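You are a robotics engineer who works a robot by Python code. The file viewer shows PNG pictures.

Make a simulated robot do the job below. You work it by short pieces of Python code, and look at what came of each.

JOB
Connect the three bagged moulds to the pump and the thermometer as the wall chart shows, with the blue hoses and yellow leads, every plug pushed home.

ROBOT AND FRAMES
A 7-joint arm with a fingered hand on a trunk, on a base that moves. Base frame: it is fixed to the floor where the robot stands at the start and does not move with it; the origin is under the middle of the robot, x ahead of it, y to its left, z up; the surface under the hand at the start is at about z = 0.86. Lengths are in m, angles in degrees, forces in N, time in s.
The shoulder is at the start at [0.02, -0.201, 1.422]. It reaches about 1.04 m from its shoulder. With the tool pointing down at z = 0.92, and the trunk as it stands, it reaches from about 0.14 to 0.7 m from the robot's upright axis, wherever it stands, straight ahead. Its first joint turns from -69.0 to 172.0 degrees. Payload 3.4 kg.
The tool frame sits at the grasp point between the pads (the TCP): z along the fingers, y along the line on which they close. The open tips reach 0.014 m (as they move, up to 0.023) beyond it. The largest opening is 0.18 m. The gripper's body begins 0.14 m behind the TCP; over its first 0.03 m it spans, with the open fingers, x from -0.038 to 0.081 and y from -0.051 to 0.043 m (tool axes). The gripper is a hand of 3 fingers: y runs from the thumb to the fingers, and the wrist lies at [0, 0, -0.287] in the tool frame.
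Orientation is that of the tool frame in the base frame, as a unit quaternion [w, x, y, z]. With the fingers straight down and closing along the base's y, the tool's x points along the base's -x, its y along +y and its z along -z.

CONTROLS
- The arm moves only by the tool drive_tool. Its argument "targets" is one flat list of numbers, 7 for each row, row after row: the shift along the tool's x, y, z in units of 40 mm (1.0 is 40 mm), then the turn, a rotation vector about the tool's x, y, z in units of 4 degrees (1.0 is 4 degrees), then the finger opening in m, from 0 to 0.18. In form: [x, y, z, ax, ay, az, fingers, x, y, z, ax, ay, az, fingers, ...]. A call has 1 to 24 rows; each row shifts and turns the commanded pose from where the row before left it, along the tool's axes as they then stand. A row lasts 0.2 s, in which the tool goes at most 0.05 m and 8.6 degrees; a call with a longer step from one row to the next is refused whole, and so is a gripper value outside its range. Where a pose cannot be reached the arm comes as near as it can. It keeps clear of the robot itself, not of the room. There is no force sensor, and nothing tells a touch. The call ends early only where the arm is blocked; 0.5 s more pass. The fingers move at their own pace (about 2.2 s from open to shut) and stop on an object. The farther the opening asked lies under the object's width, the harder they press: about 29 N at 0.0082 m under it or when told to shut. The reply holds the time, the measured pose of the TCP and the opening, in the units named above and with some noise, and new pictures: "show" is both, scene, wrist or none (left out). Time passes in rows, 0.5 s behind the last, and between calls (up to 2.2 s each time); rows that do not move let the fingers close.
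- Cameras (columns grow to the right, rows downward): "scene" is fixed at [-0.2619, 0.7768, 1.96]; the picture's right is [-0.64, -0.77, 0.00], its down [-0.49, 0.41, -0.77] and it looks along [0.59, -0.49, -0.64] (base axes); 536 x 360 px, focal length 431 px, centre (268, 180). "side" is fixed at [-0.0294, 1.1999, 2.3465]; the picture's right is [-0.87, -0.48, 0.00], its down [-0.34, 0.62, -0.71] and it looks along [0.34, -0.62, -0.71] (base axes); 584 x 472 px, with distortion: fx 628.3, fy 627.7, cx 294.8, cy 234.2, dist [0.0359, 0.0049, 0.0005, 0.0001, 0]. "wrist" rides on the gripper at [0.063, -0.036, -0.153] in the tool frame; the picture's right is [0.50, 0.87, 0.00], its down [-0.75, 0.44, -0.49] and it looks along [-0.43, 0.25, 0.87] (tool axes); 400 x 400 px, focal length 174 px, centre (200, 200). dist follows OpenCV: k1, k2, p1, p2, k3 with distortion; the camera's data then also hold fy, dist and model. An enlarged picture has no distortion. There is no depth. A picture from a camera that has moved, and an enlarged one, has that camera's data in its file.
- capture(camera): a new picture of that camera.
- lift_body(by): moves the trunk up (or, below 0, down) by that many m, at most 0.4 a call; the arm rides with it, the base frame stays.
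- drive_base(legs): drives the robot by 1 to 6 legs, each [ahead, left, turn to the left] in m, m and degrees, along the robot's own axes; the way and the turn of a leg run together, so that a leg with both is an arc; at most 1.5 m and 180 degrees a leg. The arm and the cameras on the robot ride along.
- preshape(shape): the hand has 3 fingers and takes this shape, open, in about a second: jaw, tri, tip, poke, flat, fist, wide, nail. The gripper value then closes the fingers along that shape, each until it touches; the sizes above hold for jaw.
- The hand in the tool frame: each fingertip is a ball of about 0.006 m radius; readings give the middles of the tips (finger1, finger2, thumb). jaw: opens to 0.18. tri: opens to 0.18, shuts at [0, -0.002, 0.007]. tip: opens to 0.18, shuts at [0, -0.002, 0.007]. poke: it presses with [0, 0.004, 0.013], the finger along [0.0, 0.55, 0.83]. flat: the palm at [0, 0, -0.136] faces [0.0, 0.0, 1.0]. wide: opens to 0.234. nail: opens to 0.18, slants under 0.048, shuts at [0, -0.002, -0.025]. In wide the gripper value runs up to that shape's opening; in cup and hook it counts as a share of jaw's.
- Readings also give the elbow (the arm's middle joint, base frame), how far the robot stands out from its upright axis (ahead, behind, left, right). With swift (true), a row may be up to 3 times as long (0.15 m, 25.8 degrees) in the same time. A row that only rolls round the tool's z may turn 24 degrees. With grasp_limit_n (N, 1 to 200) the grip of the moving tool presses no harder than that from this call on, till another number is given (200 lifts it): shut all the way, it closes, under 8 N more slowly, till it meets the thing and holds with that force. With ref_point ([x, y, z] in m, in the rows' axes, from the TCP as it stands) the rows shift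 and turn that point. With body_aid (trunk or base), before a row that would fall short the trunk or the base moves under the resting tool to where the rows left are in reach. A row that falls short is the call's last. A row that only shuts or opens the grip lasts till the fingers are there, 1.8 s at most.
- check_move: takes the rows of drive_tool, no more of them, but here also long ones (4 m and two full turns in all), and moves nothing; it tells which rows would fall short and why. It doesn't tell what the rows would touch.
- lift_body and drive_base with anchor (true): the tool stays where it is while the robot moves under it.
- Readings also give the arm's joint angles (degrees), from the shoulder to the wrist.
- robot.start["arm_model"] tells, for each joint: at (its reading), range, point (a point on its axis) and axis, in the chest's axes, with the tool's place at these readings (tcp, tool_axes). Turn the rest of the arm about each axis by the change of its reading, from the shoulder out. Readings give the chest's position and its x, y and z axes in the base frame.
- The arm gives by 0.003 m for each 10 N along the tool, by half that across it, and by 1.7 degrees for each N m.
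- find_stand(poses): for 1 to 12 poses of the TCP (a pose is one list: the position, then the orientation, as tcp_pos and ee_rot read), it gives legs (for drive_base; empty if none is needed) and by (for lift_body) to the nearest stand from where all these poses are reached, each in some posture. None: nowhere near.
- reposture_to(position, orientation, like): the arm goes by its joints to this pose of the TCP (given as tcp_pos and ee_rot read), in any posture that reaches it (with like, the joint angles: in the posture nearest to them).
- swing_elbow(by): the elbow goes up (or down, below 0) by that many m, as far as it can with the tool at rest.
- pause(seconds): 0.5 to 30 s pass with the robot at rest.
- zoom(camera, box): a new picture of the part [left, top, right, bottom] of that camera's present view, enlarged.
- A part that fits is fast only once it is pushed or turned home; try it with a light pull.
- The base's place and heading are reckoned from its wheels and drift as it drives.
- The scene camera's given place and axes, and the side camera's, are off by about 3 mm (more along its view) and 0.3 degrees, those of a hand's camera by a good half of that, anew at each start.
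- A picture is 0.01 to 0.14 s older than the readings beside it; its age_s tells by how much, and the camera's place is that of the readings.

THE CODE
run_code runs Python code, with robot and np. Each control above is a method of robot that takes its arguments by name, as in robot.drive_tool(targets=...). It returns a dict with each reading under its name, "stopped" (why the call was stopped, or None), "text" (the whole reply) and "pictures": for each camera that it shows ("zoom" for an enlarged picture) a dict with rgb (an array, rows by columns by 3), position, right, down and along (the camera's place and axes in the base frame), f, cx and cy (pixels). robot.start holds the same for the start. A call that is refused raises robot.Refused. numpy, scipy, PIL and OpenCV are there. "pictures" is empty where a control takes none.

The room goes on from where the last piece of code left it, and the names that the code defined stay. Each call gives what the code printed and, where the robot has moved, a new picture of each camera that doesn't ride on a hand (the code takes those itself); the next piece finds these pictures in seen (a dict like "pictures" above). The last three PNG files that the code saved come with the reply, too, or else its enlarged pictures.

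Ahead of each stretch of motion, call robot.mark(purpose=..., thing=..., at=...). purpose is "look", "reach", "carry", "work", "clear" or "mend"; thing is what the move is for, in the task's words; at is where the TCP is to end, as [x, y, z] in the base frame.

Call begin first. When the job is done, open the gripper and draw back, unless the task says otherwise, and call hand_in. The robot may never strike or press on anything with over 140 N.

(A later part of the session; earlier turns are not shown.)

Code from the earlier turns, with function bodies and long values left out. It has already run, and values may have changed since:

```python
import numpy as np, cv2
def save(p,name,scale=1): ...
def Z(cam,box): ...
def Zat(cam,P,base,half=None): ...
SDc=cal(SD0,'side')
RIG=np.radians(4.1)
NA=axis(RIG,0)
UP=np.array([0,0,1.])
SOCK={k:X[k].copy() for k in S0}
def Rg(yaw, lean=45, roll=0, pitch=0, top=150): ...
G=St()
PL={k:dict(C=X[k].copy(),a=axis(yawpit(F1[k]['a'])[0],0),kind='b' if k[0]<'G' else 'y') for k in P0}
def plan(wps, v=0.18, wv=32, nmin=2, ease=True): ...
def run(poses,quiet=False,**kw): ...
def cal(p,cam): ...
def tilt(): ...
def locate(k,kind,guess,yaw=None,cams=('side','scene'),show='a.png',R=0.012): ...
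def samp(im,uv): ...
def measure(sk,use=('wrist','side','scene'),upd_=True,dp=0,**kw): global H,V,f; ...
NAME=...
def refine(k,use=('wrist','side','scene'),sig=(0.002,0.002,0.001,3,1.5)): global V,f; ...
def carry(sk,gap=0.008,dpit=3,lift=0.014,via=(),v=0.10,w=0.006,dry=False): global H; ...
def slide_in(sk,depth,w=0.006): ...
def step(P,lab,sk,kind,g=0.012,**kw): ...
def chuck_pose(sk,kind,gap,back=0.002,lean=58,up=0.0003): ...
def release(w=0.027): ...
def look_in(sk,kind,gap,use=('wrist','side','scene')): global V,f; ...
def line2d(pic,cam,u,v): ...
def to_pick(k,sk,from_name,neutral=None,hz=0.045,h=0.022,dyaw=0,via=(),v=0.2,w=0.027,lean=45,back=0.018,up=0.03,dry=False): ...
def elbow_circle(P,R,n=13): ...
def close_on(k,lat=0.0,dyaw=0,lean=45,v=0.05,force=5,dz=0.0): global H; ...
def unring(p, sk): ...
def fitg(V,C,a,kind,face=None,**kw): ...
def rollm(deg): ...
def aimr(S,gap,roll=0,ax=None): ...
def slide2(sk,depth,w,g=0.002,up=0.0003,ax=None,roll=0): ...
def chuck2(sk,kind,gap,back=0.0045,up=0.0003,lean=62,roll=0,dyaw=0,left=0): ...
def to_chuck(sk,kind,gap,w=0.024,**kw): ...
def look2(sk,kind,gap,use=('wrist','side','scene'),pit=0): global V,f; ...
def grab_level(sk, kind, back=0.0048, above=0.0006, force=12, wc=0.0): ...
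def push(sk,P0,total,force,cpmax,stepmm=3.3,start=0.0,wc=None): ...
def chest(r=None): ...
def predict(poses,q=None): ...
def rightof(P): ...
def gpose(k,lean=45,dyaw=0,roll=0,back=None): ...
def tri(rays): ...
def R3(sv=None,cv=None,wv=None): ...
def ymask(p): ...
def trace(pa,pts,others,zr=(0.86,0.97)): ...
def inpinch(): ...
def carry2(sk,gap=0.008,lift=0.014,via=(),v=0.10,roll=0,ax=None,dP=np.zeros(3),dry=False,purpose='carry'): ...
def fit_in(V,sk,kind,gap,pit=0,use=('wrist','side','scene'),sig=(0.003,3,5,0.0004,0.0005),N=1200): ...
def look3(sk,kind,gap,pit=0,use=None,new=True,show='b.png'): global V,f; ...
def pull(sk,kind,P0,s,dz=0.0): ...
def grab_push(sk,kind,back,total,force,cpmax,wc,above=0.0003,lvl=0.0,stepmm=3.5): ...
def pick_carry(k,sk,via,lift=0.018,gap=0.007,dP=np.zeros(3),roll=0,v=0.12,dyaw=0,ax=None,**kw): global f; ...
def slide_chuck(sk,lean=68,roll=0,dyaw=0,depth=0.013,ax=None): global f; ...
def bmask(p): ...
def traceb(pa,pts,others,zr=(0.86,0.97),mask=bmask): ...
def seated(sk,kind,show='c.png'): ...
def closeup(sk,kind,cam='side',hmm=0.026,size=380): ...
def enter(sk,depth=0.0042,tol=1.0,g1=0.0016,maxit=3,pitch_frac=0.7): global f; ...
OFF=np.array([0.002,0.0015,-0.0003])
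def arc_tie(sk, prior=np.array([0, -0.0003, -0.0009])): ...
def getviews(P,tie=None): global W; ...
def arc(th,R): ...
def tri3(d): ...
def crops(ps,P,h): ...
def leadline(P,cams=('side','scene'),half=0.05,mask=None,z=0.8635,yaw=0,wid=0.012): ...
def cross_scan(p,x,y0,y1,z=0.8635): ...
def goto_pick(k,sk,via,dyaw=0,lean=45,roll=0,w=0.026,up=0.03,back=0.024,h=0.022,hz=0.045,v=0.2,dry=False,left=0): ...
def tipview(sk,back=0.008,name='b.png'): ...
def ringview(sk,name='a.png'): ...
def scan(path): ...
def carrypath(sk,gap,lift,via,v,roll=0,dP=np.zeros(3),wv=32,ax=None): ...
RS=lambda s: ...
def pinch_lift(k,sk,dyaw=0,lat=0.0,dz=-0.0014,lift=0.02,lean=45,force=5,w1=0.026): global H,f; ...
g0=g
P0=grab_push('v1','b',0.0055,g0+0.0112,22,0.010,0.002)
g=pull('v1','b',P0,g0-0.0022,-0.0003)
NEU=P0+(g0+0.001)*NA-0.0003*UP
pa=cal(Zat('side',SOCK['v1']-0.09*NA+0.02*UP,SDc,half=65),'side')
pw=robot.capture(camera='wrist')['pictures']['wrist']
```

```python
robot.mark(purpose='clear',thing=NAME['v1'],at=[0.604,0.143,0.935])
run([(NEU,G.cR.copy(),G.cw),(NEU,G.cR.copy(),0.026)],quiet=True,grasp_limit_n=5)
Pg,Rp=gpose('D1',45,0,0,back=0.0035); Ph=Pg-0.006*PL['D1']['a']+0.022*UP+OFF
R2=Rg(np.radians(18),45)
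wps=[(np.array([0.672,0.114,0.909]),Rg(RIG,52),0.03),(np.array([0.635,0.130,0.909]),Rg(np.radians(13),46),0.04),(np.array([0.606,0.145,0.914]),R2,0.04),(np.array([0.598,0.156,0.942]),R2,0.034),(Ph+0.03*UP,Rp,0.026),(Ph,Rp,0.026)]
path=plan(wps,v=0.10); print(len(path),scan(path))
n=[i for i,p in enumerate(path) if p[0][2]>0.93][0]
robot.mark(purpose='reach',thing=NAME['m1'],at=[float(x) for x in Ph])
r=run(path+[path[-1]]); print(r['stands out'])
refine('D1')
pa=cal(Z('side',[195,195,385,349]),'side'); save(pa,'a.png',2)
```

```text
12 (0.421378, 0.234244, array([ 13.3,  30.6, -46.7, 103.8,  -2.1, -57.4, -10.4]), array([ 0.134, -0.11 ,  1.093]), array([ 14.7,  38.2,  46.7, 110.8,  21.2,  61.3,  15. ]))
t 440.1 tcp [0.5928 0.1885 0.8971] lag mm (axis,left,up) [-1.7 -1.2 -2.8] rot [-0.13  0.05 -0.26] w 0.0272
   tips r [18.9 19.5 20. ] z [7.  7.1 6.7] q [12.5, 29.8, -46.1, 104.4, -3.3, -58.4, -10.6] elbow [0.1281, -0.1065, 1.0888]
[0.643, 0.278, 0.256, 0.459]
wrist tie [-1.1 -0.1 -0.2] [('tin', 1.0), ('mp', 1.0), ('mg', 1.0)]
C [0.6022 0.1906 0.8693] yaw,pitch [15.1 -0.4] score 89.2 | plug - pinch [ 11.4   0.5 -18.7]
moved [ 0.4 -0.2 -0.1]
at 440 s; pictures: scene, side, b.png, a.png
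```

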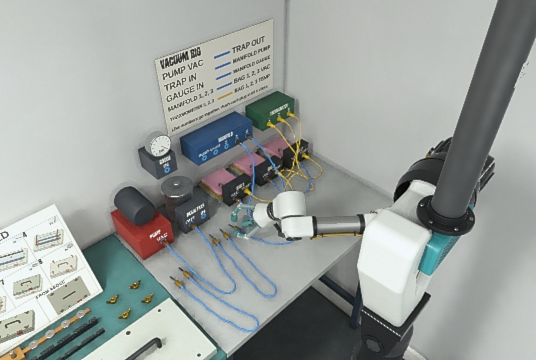

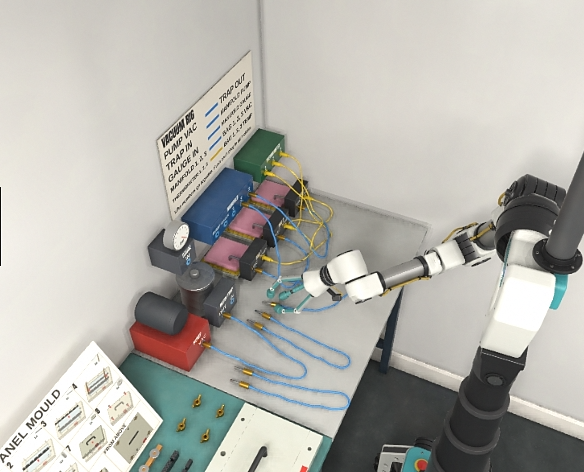

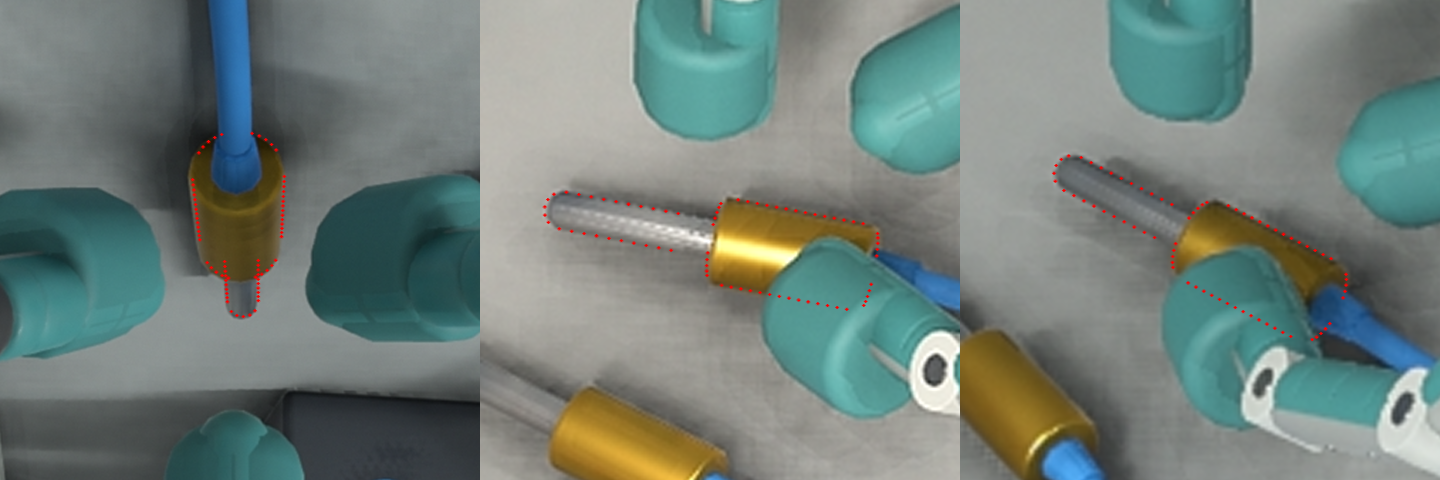

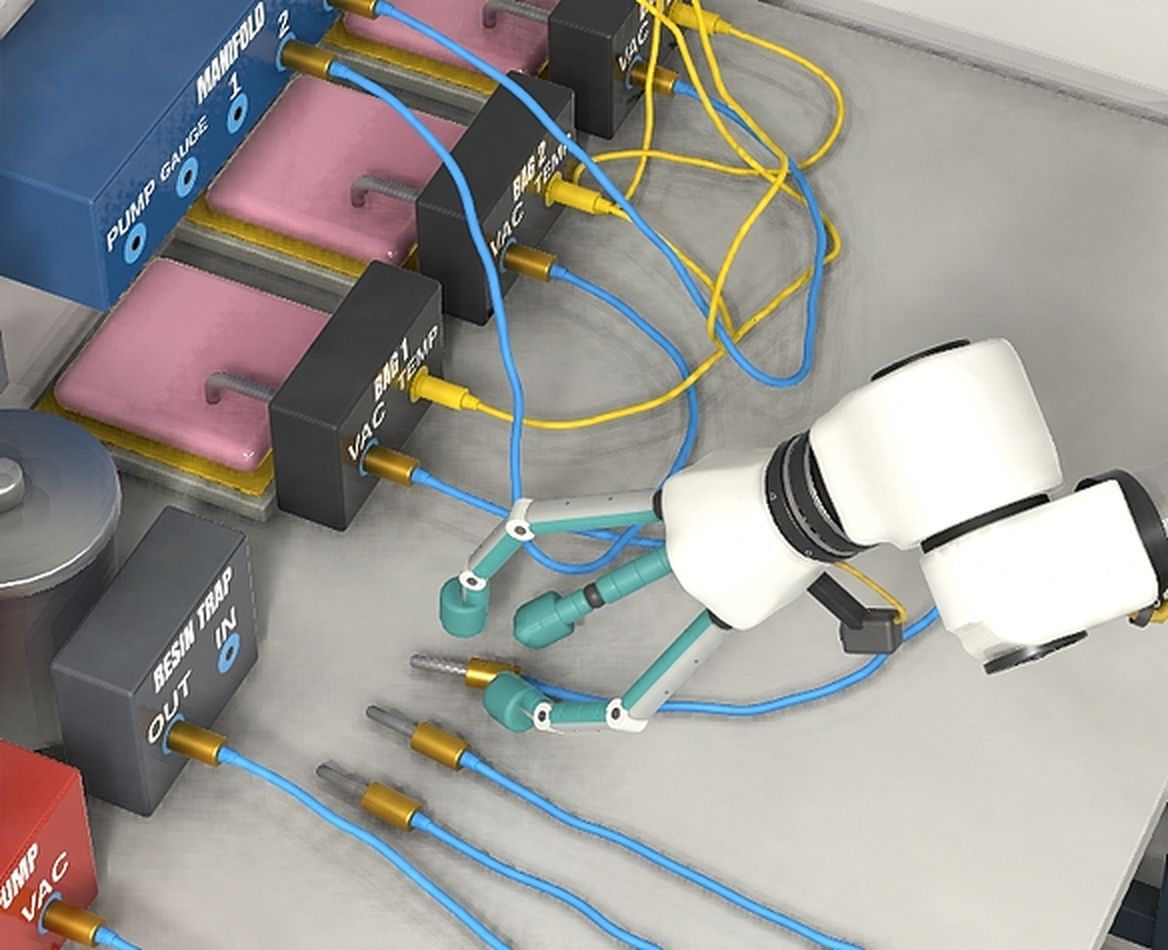

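```python
ok=pinch_lift('D1','m1',dz=-0.0018,lift=0.02); print(ok)
path,sc=carrypath('m1',0.007,0.01,[((0.62,0.172,0.975),0.3),((0.675,0.108,1.05),0.8),((0.722,0.072,1.064),1.0)],0.13,dP=np.array([0.002,0.001,0.0005]))
if ok:
    r=run(path+[path[-1]]); print(r['stands out'],tilt())
    f=measure('m1',sig=(0.003,0.002,0.002,5,6),show='a.png'); inpinch()
```

```text
t 442.2 tcp [0.5991 0.1899 0.877 ] lag mm (axis,left,up) [-0.9 -1.6  0.4] rot [-0.44  0.02 -0.62] w 0.0139
   tips r [13.  10.8 11.6] z [6.9 6.5 7.5] q [12.6, 28.8, -46.4, 100.2, -4.0, -54.7, -10.7] elbow [0.1295, -0.1021, 1.0866]
tilt 0.0023 0.0019 tips z [-0.0008  0.0106 -0.0016]
t 443.5 tcp [0.5981 0.1891 0.8955] lag mm (axis,left,up) [-2.  -2.3 -2.9] rot [-0.28  0.13 -0.67] w 0.0131
   tips r [14.5 10.8 12.8] z [6.6 6.5 7.4] q [13.2, 29.7, -46.2, 103.5, -2.4, -57.6, -11.3] elbow [0.1348, -0.105, 1.0876]
wrist tie [0.2 0.2 0.3] [('tin', 1.0), ('mp', 1.0), ('mg', 1.0)]
C [0.6023 0.1914 0.8873] yaw,pitch [13.9  1.3] score 74.0 | plug - pinch [ 4.4 -0.2 -1.1]
in hand change [ 0.   0.8 -1.7] lean_eff 43.6 dw [ 0.  -0.2  0.1]
   plug-pinch [ 4.7  0.8 -0.8] top finger-plug [ 8.1 -0.6 12.9]
True
13 rows; end [0.762 0.071 1.065] (0.412444, 0.276515, array([ 37.2,  33.7, -37.2,  94.3,  22.2, -69.7, -22.2]), array([ 0.256, -0.116,  1.171]), array([ 37.2,  36.9,  45.9, 112.4,  22.2,  74.4,  22.2]))
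t 446.6 tcp [0.7595 0.0687 1.0633] lag mm (axis,left,up) [-3.1 -2.1 -1.5] rot [-0.14 -0.33 -0.05] w 0.015
   tips r [14.5 10.1 12.8] z [6.6 6.7 7.4] q [36.5, 34.3, -37.6, 96.0, 21.2, -70.2, -21.0] elbow [0.2548, -0.12, 1.1725]
[0.787, 0.278, 0.256, 0.493] 0.0035
wrist tie [-0.1 -0.1 -0.3] [('mg', 0.98)]
C [0.764  0.0693 1.0539] yaw,pitch [ 1.6 -0.4] score 57.6 | plug - pinch [ 4.8 -0.4 -1.3]
tip - socket [-5.8 -1.7  0.5] front-socket [-35.8  -0.4   0.7]
in hand change [ 0.3 -0.4 -0.3] lean_eff 44.1 dw [ 0.  -0.1  0. ]
   plug-pinch [ 5.   0.7 -1.1] top finger-plug [ 7.1  0.1 12.8]
at 447 s; pictures: scene, side, b.png, a.png
```

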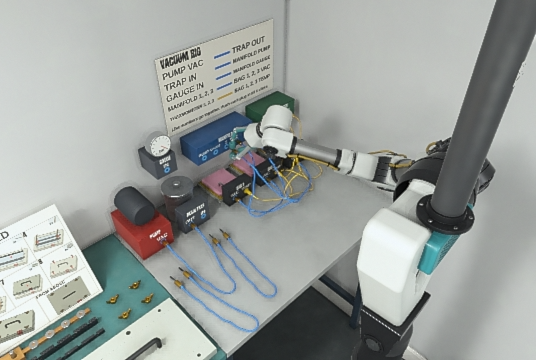

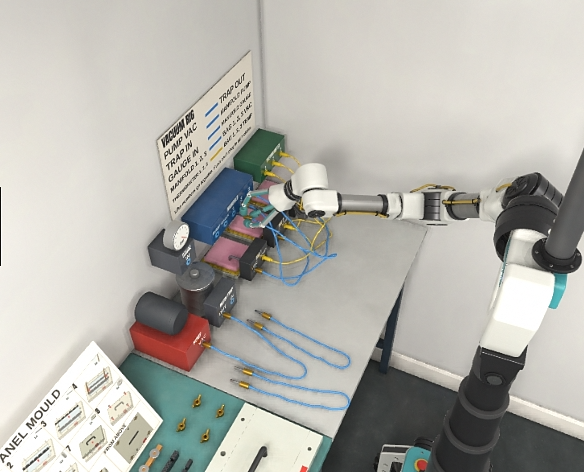

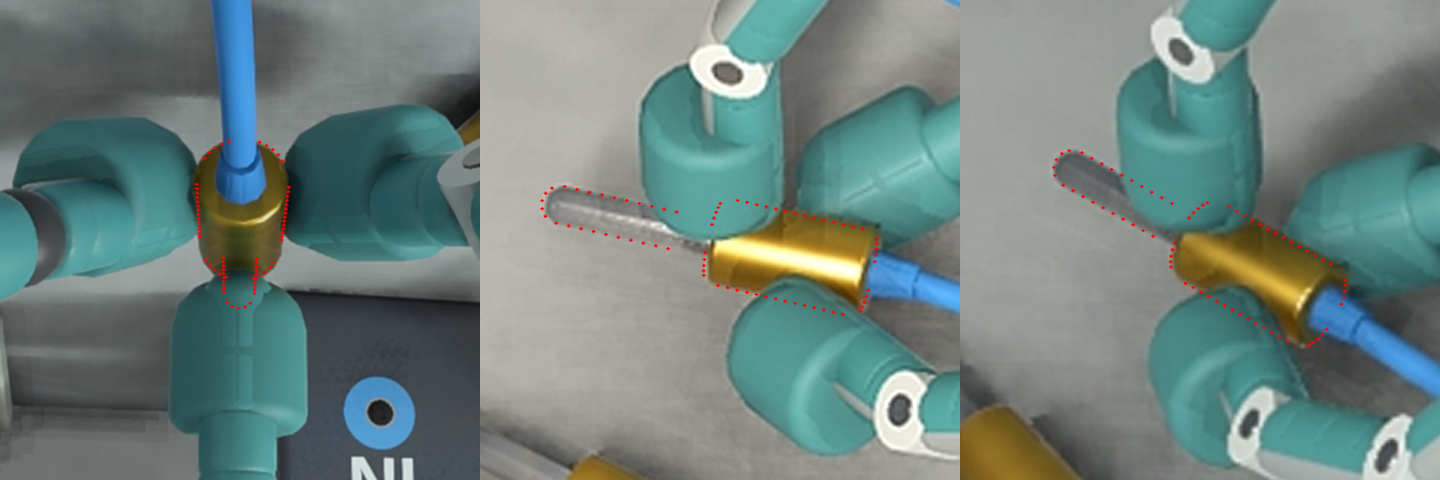

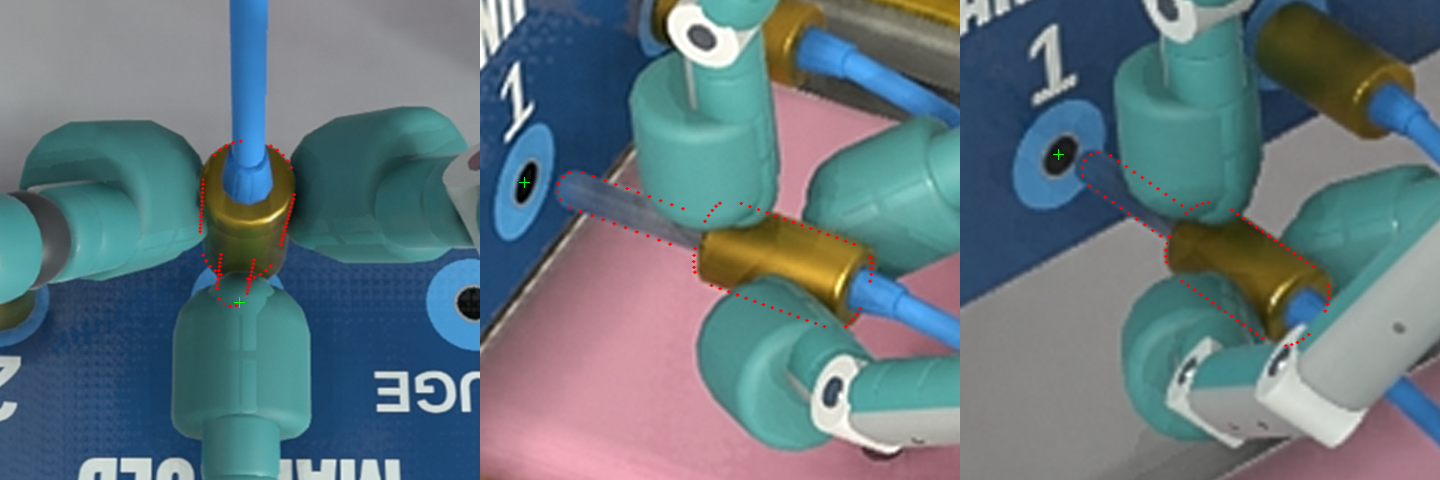

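```python
g=slide_chuck('m1',lean=68,roll=0,depth=0.012)
```

```text
t 448.9 tcp [0.7769 0.0698 1.065 ] lag mm (axis,left,up) [-3.4 -1.8  0.6] rot [-0.38 -0.09 -0.42] w 0.0135
   tips r [14.   8.9 12.8] z [7.6 6.2 7.4] q [38.5, 33.9, -38.2, 92.3, 23.4, -67.4, -24.5] elbow [0.2605, -0.1142, 1.1758]
0.0033
wrist tie [-0.2 -0.5 -0.8] [('mg', 0.65)]
C [0.7807 0.0696 1.053 ] yaw,pitch [ 1.7 -3.9] score 49.1 | plug - pinch [ 4.2 -0.4 -1.4]
tip - socket [10.7 -2.5 -3. ] front-socket [-19.2  -1.2  -0.9]
in hand change [-0.4 -0.5 -0.8] lean_eff 47.9 dw [-0.  -0.1  0.1]
   plug-pinch [ 4.6  0.4 -1.7] top finger-plug [ 5.8  0.8 13.3]
t 451.6 tcp [0.7688 0.0694 1.0528] lag mm (axis,left,up) [-2.5 -2.4 -1.1] rot [-0.24  0.01 -0.23] w 0.0261
   tips r [20.1 20.4 19.1] z [8.1 6.5 6.5] q [20.2, 28.9, -30.6, 92.4, -12.1, -41.4, -8.5] elbow [0.1809, -0.0993, 1.1065]
[0.796, 0.278, 0.256, 0.461]
wrist tie [ 0.   0.  -0.9] [('mg', 0.5)]
gap 20.3 yaw,pit [3.3 0.6] mouth [-0.6 -0.8] score 51.3 | centroid along -4.3 off plug [ 0.3 -0.4] off socket [ 0.2 -1.6] cmd-meas [ 2.6  2.2 -0.2] tilt 0.003
at 452 s; pictures: scene, side, a.png, b.png
```

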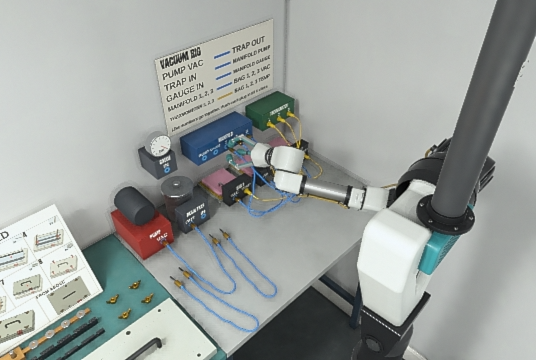

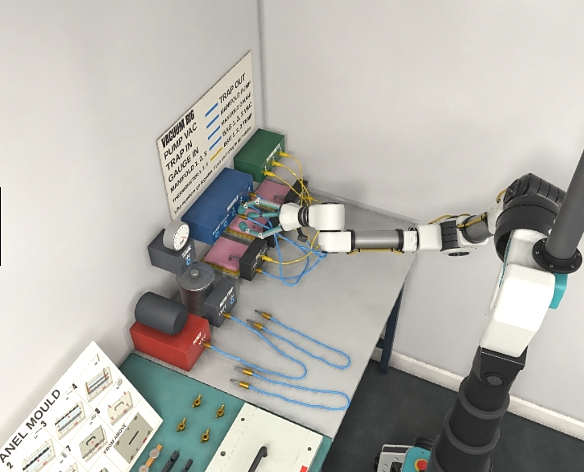

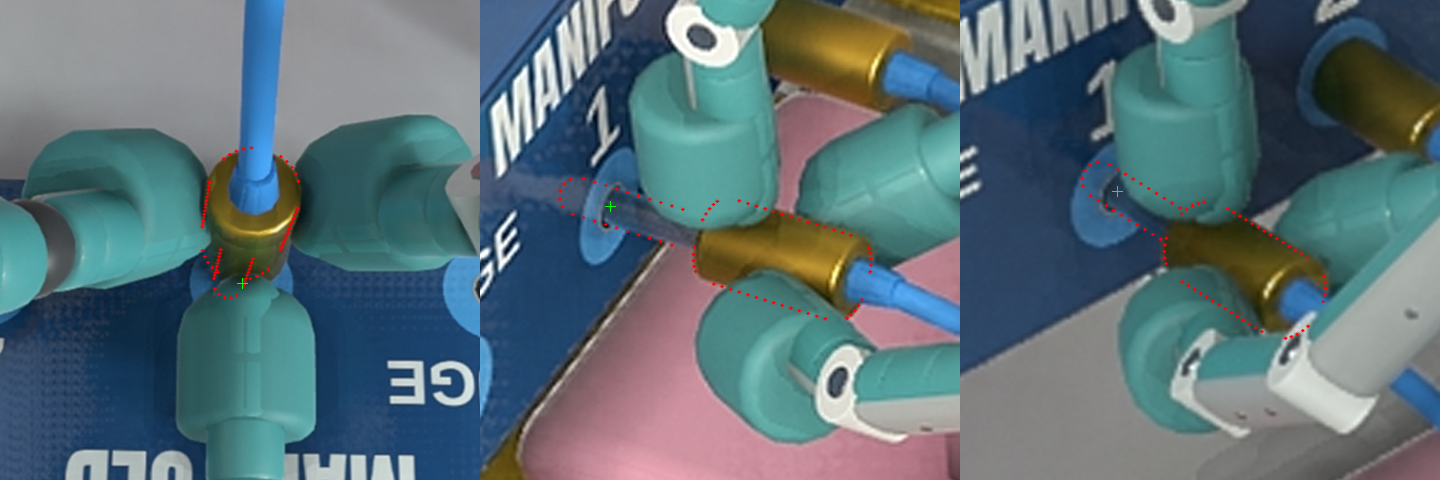

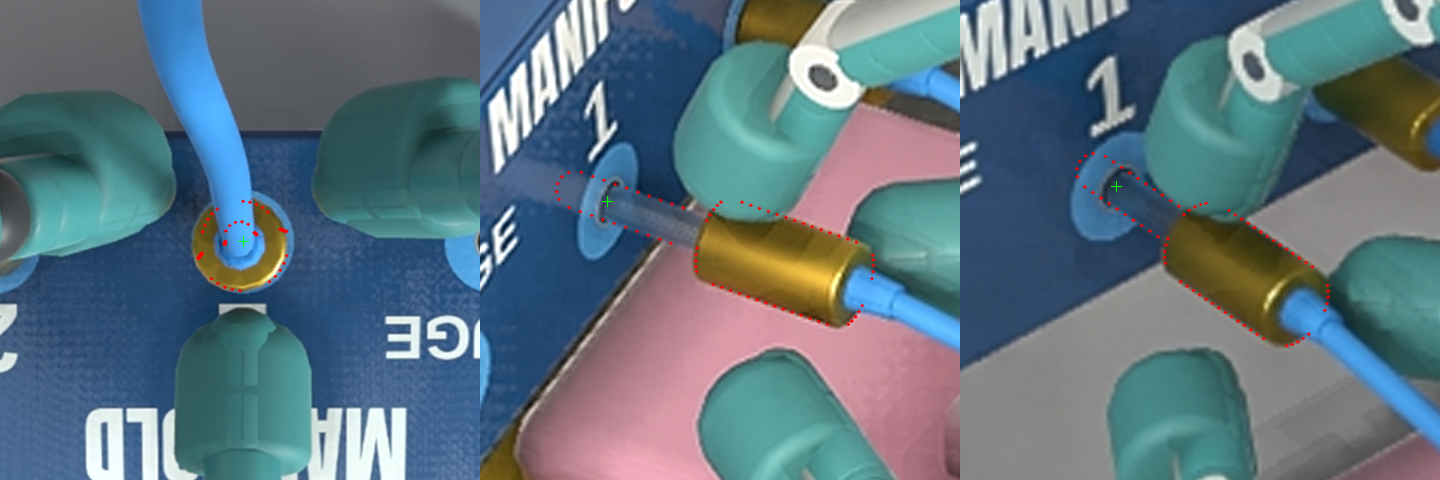

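```python
def home(sk,g,pullmm=0.0028):
    global P0,g0,NEU
    g0=g; t0=tilt()
    P0=grab_push(sk,'b',0.0055,g0+0.0112,22,0.010,0.002)
    g=look3(sk,'b',0.002,show='a.png')
    if g<0.0016 and t0-tilt()>0.0025:
        g=pull(sk,'b',P0,g0-pullmm,-0.0003); print('pull tilt',tilt()-t0)
    NEU=P0+(g0+0.0005)*NA-0.0003*UP
    return g
g=home('m1',g)
f=locate('C1','b',(0.606,0.282),yaw=-2,show=None); f=locate('C2','b',(0.604,0.240),yaw=-2,show=None)
pa=cal(Z('side',[180,230,380,392]),'side'); save(pa,'c.png',2)
```

```text
t 455.1 tcp [0.7904 0.0718 1.0547] lag mm (axis,left,up) [-11.1  -0.2   0.4] rot [-0.31 -0.16 -0.17] w 0.0187
   tips r [11.3  9.2 11.4] z [6.2 4.3 4.2] q [23.7, 27.6, -31.3, 87.1, -10.9, -39.3, -9.4] elbow [0.1961, -0.0869, 1.1122]
wrist tie [0. 0. 0.] []
gap 1.2 yaw,pit [ 2.9 -1.7] mouth [-0.3  0.5] score 46.0 | centroid along -0.9 off plug [-0.1  1. ] off socket [-0.1  2. ] cmd-meas [10.4  1.2 -3.4] tilt -0.0006
wrist tie [0. 0. 0.] []
gap 0.8 yaw,pit [ 4.5 -5.3] mouth [-0.2  0.5] score 38.3 | centroid along -3.2 off plug [0.4 0.7] off socket [0.1 2.7] cmd-meas [-1.8  2.2 -3.2] tilt 0.0039
pull tilt 0.0008999999999999998
C1 [0.6044 0.2818 0.8694] -2.6 [74, 74]
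C2 [0.6026 0.2398 0.8694] -2.6 [75, 72]
at 456 s; pictures: scene, side, a.png, b.png, c.png
```

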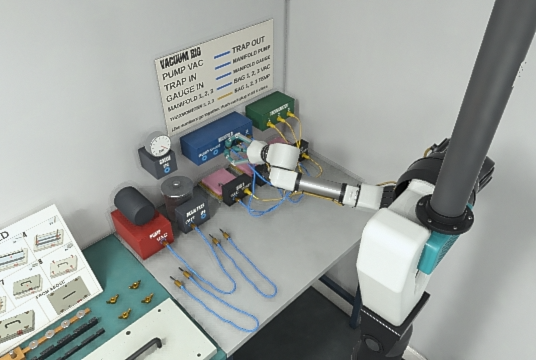

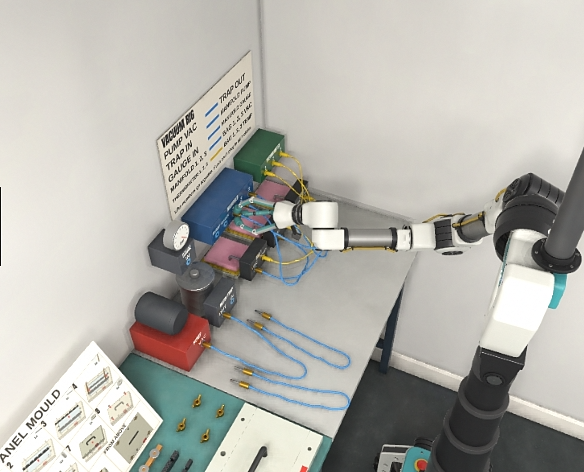

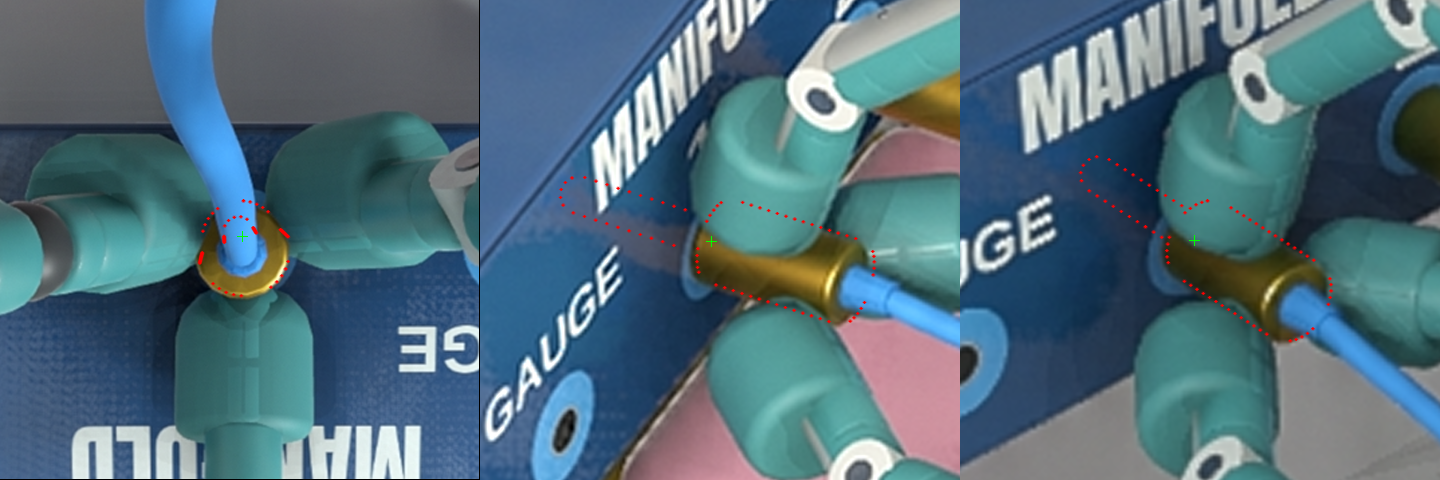

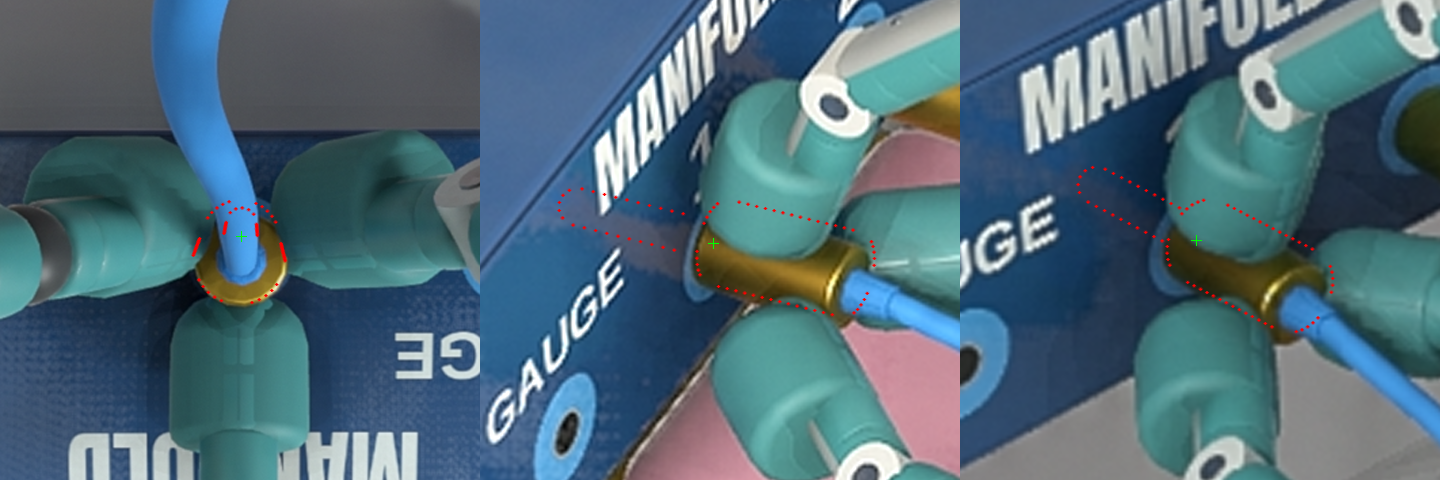

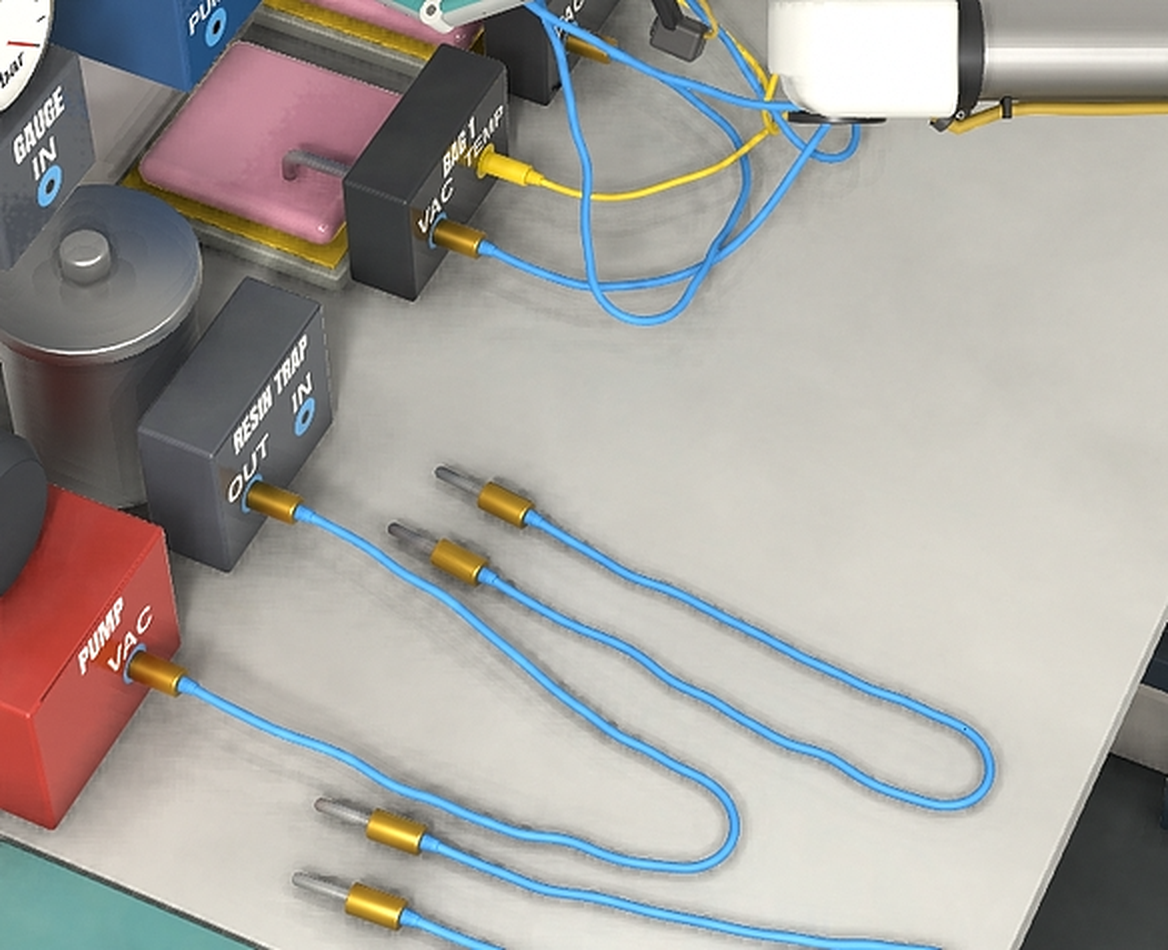

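```python
def release(sk):
    robot.mark(purpose='clear',thing=NAME[sk],at=[float(x) for x in NEU+0.03*UP-0.024*NA])
    run([(NEU,G.cR.copy(),G.cw),(NEU,G.cR.copy(),0.026)],quiet=True,grasp_limit_n=5)
release('m1')
r=goto_pick('C2','tin',via=[((0.70,0.13,1.08),0.4),((0.615,0.225,0.99),0.85)],v=0.18)
refine('C2')
pa=cal(Z('side',[180,200,380,362]),'side'); save(pa,'a.png',2)
```

```text
[ 14.8  13.3 -46.6  94.5 -18.9 -71.3   1.9] [0.136 0.    1.06 ] 0.271 [0.393 0.251 1.103] 0.058
t 460.8 tcp [0.5943 0.2389 0.8982] lag mm (axis,left,up) [-1.4 -2.7 -1.7] rot [-0.24 -0.45 -0.24] w 0.0246
   tips r [18.8 18.8 18.7] z [6.9 6.4 7.1] q [13.9, 12.9, -46.5, 94.8, -20.7, -71.4, 2.1] elbow [0.133, 0.0018, 1.0574]
stands out [0.651, 0.278, 0.256, 0.345]
wrist tie [ 0.5  0.3 -0.6] [('tin', 0.81), ('tout', 0.73), ('gauge', 1.0), ('mg', 1.0)]
C [0.6029 0.2396 0.8694] yaw,pitch [-2.4 -0.2] score 87.2 | plug - pinch [ 10.1   0.3 -19.3]
moved [ 0.3 -0.2  0. ]
at 461 s; pictures: scene, side, b.png, a.png
```

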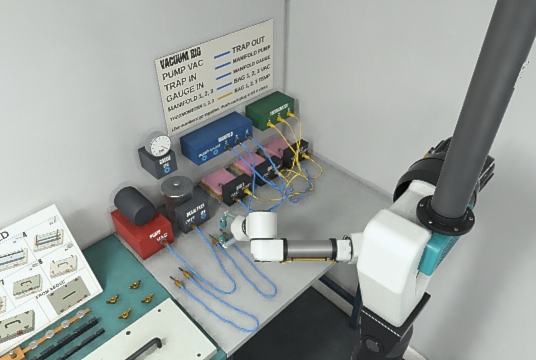

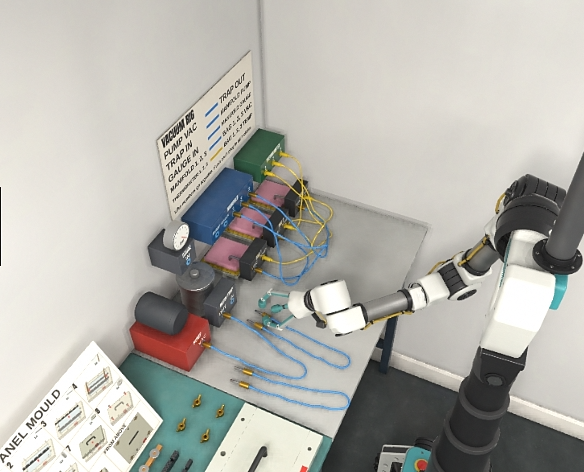

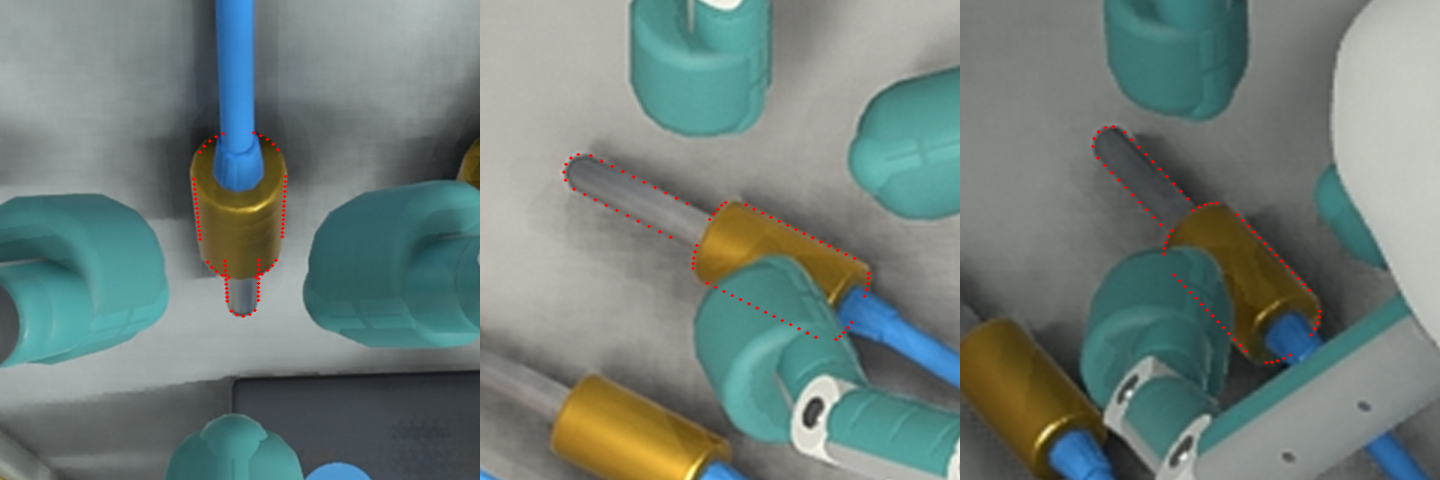

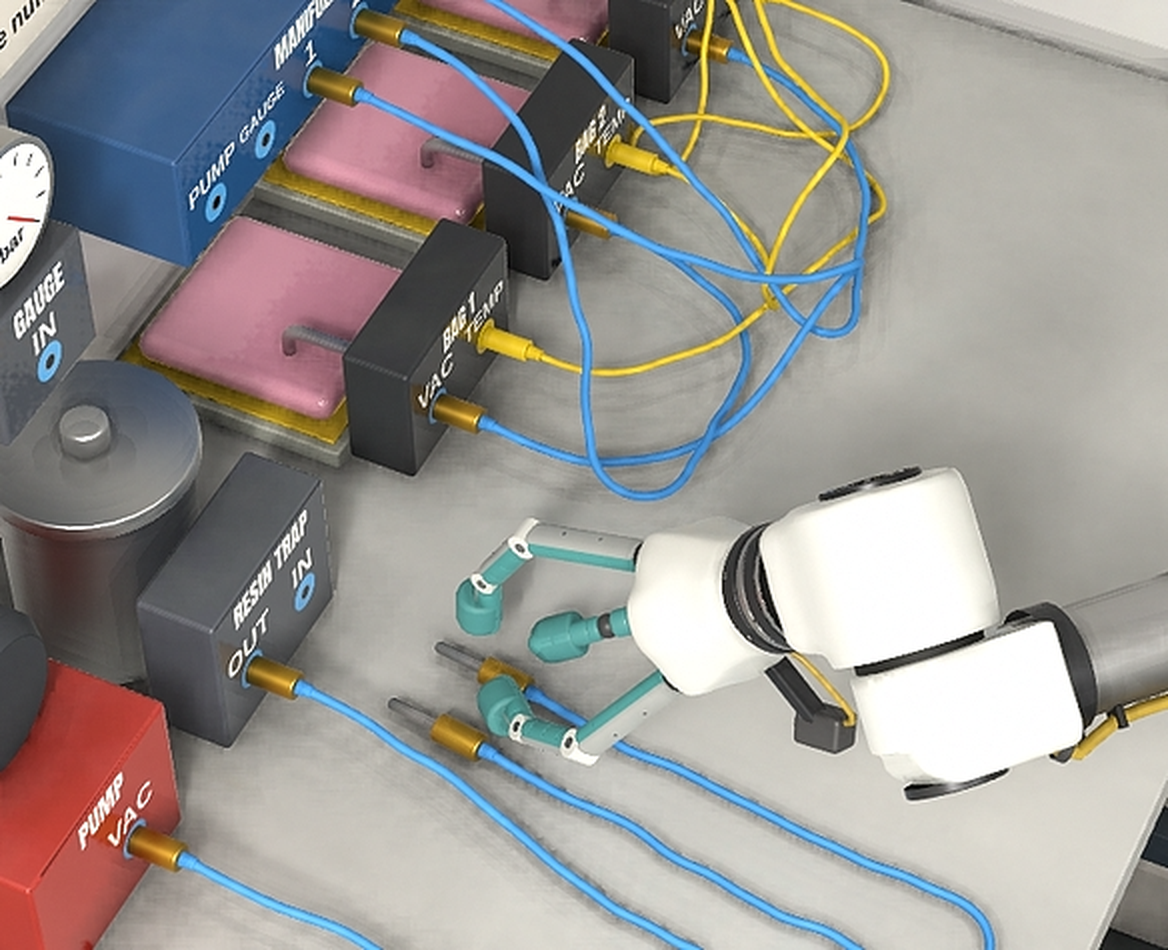

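```python
ok=pinch_lift('C2','tin',dz=-0.0018,lift=0.02); print(ok)
path,sc=carrypath('tin',0.007,0.004,[((0.635,0.253,0.907),0.9)],0.08,dP=np.array([0.001,0.001,0.0005]))
if ok:
    r=run(path+[path[-1]]); print(r['stands out'],tilt())
    f=measure('tin',sig=(0.003,0.002,0.002,5,6),show='a.png'); inpinch()
```

```text
t 463.2 tcp [0.5994 0.2399 0.8771] lag mm (axis,left,up) [-1.4 -1.9  0.8] rot [-0.28 -0.56 -0.32] w 0.0127
   tips r [15.  10.1 10.6] z [6.7 7.2 6.7] q [14.0, 12.8, -46.4, 91.1, -20.4, -67.8, 2.9] elbow [0.133, 0.0018, 1.0574]
tilt 0.0023 0.0017 tips z [-0.0011  0.0098 -0.0007]
t 464.4 tcp [0.6    0.239  0.8965] lag mm (axis,left,up) [-0.9 -2.8 -1.6] rot [-0.3  -0.47 -0.2 ] w 0.0132
   tips r [14.3 10.3 12. ] z [7.3 5.8 7.3] q [14.4, 12.9, -45.9, 94.2, -19.2, -70.7, 1.2] elbow [0.1332, 0.0063, 1.0599]
wrist tie [-0.1  0.   0.6] [('tin', 0.77), ('gauge', 1.0), ('mg', 1.0)]
C [0.6043 0.2402 0.8872] yaw,pitch [-2.5 -0.9] score 72.6 | plug - pinch [ 3.7 -0.2 -0.6]
in hand change [-0.3  1.2 -1.7] lean_eff 45.8 dw [-0.  -0.3  0.2]
   plug-pinch [ 3.9  1.2 -0.8] top finger-plug [ 7.9 -1.2 12.9]
True
6 rows; end [0.657 0.257 0.908] (0.270998, 0.081278, array([ 21.7,  13.6, -45.8,  87.5, -10.4, -63.5,  -5.6]), array([0.179, 0.006, 1.079]), array([21.7, 14.2, 45.9, 94.7, 17.2, 70.6,  5.6]))
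t 466.2 tcp [0.6554 0.2547 0.9064] lag mm (axis,left,up) [-1.5 -2.4 -1.6] rot [-0.21 -0.13 -0.2 ] w 0.0135
   tips r [14.3 10.3 12. ] z [7.3 5.8 7.3] q [21.5, 13.8, -46.5, 88.4, -11.2, -64.5, -4.8] elbow [0.1767, 0.0009, 1.0785]
[0.708, 0.278, 0.256, 0.354] 0.0027
wrist tie [-0.6 -0.3  0.2] [('y1', 0.79), ('mp', 1.0), ('gauge', 1.0)]
C [0.66   0.2559 0.8977] yaw,pitch [ 3.9 -1.5] score 62.0 | plug - pinch [ 4.1 -0.2 -0.6]
tip - socket [-6.2  0.7 -0.1] front-socket [-36.2   0.8   0.7]
in hand change [ 0.4  0.  -0.2] lean_eff 46.9 dw [ 0.  -0.3  0.2]
   plug-pinch [ 4.3  1.2 -0.9] top finger-plug [ 7.3 -1.2 13.2]
at 466 s; pictures: scene, side, b.png, a.png
```

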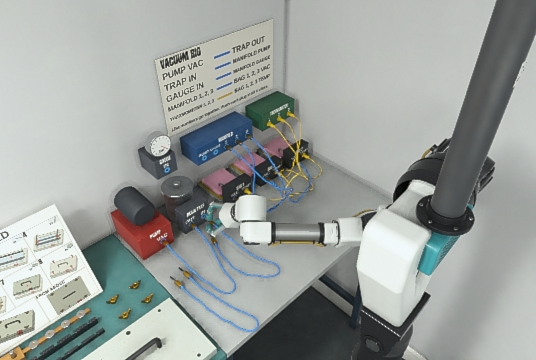

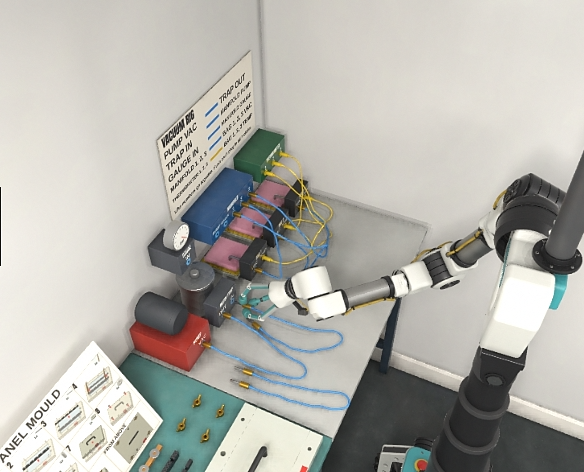

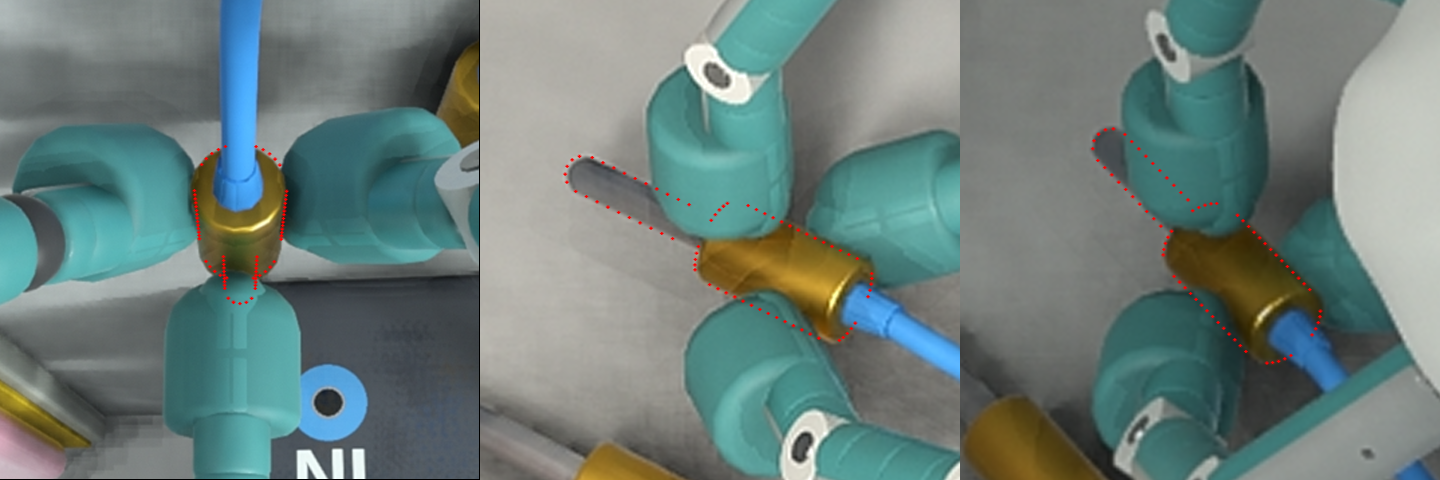

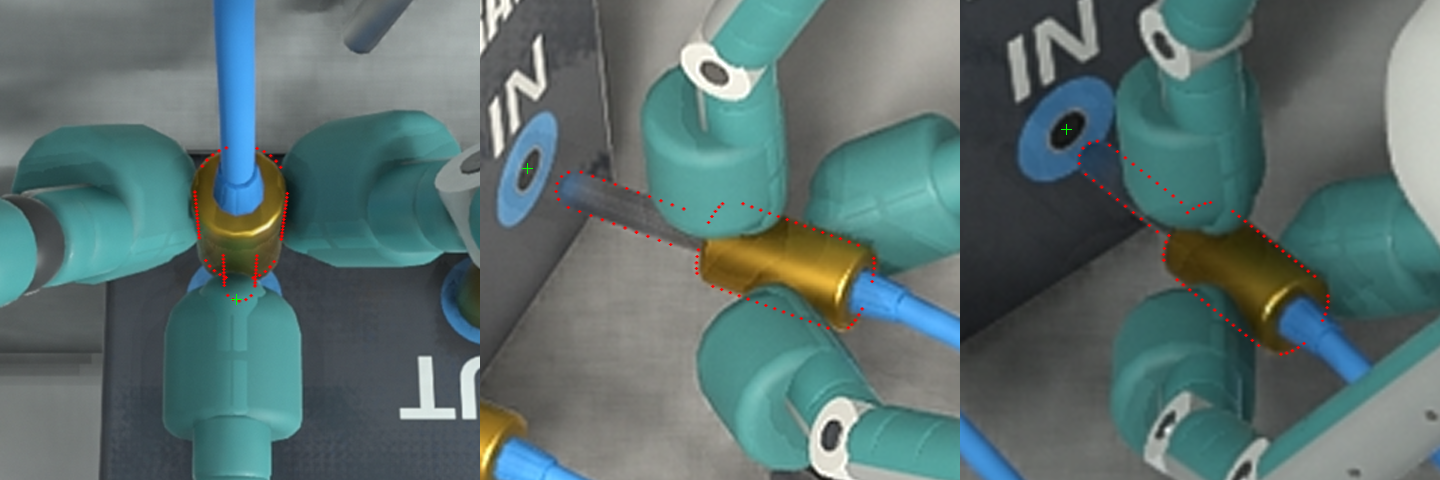

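```python
g=slide_chuck('tin',lean=61,roll=0,depth=0.012)
```

```text
t 468.0 tcp [0.6719 0.2553 0.9062] lag mm (axis,left,up) [-2.9 -2.1 -1. ] rot [-0.49 -0.21 -0.51] w 0.0138
   tips r [14.3  8.8 12. ] z [7.3 4.7 7.3] q [22.7, 13.1, -46.5, 84.9, -12.4, -61.6, -4.1] elbow [0.1865, 0.009, 1.0781]
0.0026
wrist tie [ 0.3 -0.2  0.2] [('y1', 0.79), ('mp', 1.0), ('gauge', 1.0)]
C [0.6766 0.2564 0.8967] yaw,pitch [ 3.2 -0.6] score 56.6 | plug - pinch [ 3.8 -0.2 -0.7]
tip - socket [10.3 -0.6 -0.4] front-socket [-19.7  -0.1  -0.1]
in hand change [-0.3 -0.1 -0.1] lean_eff 47.5 dw [-0.  -0.3  0.3]
   plug-pinch [ 4.   1.1 -0.9] top finger-plug [ 6.4 -0.9 12.2]
t 470.3 tcp [0.6649 0.2561 0.8964] lag mm (axis,left,up) [-1.2 -1.8 -2.1] rot [-0.22  0.1  -0.34] w 0.0256
   tips r [19.7 20.2 18.6] z [7.1 7.2 6.9] q [15.6, 13.0, -46.0, 79.5, -37.2, -46.9, 12.7] elbow [0.1437, 0.0021, 1.0646]
[0.72, 0.278, 0.256, 0.352]
wrist tie [ 0.6 -1.1 -0. ] [('tin', 0.48), ('y1', 0.67), ('mp', 1.0), ('gauge', 1.0)]
gap 19.2 yaw,pit [3.7 2.3] mouth [ 0.  -0.3] score 58.3 | centroid along -5.9 off plug [-0.9 -0.4] off socket [-0.6 -2.2] cmd-meas [1.1 3.1 0.7] tilt 0.0025
at 470 s; pictures: scene, side, a.png, b.png
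```

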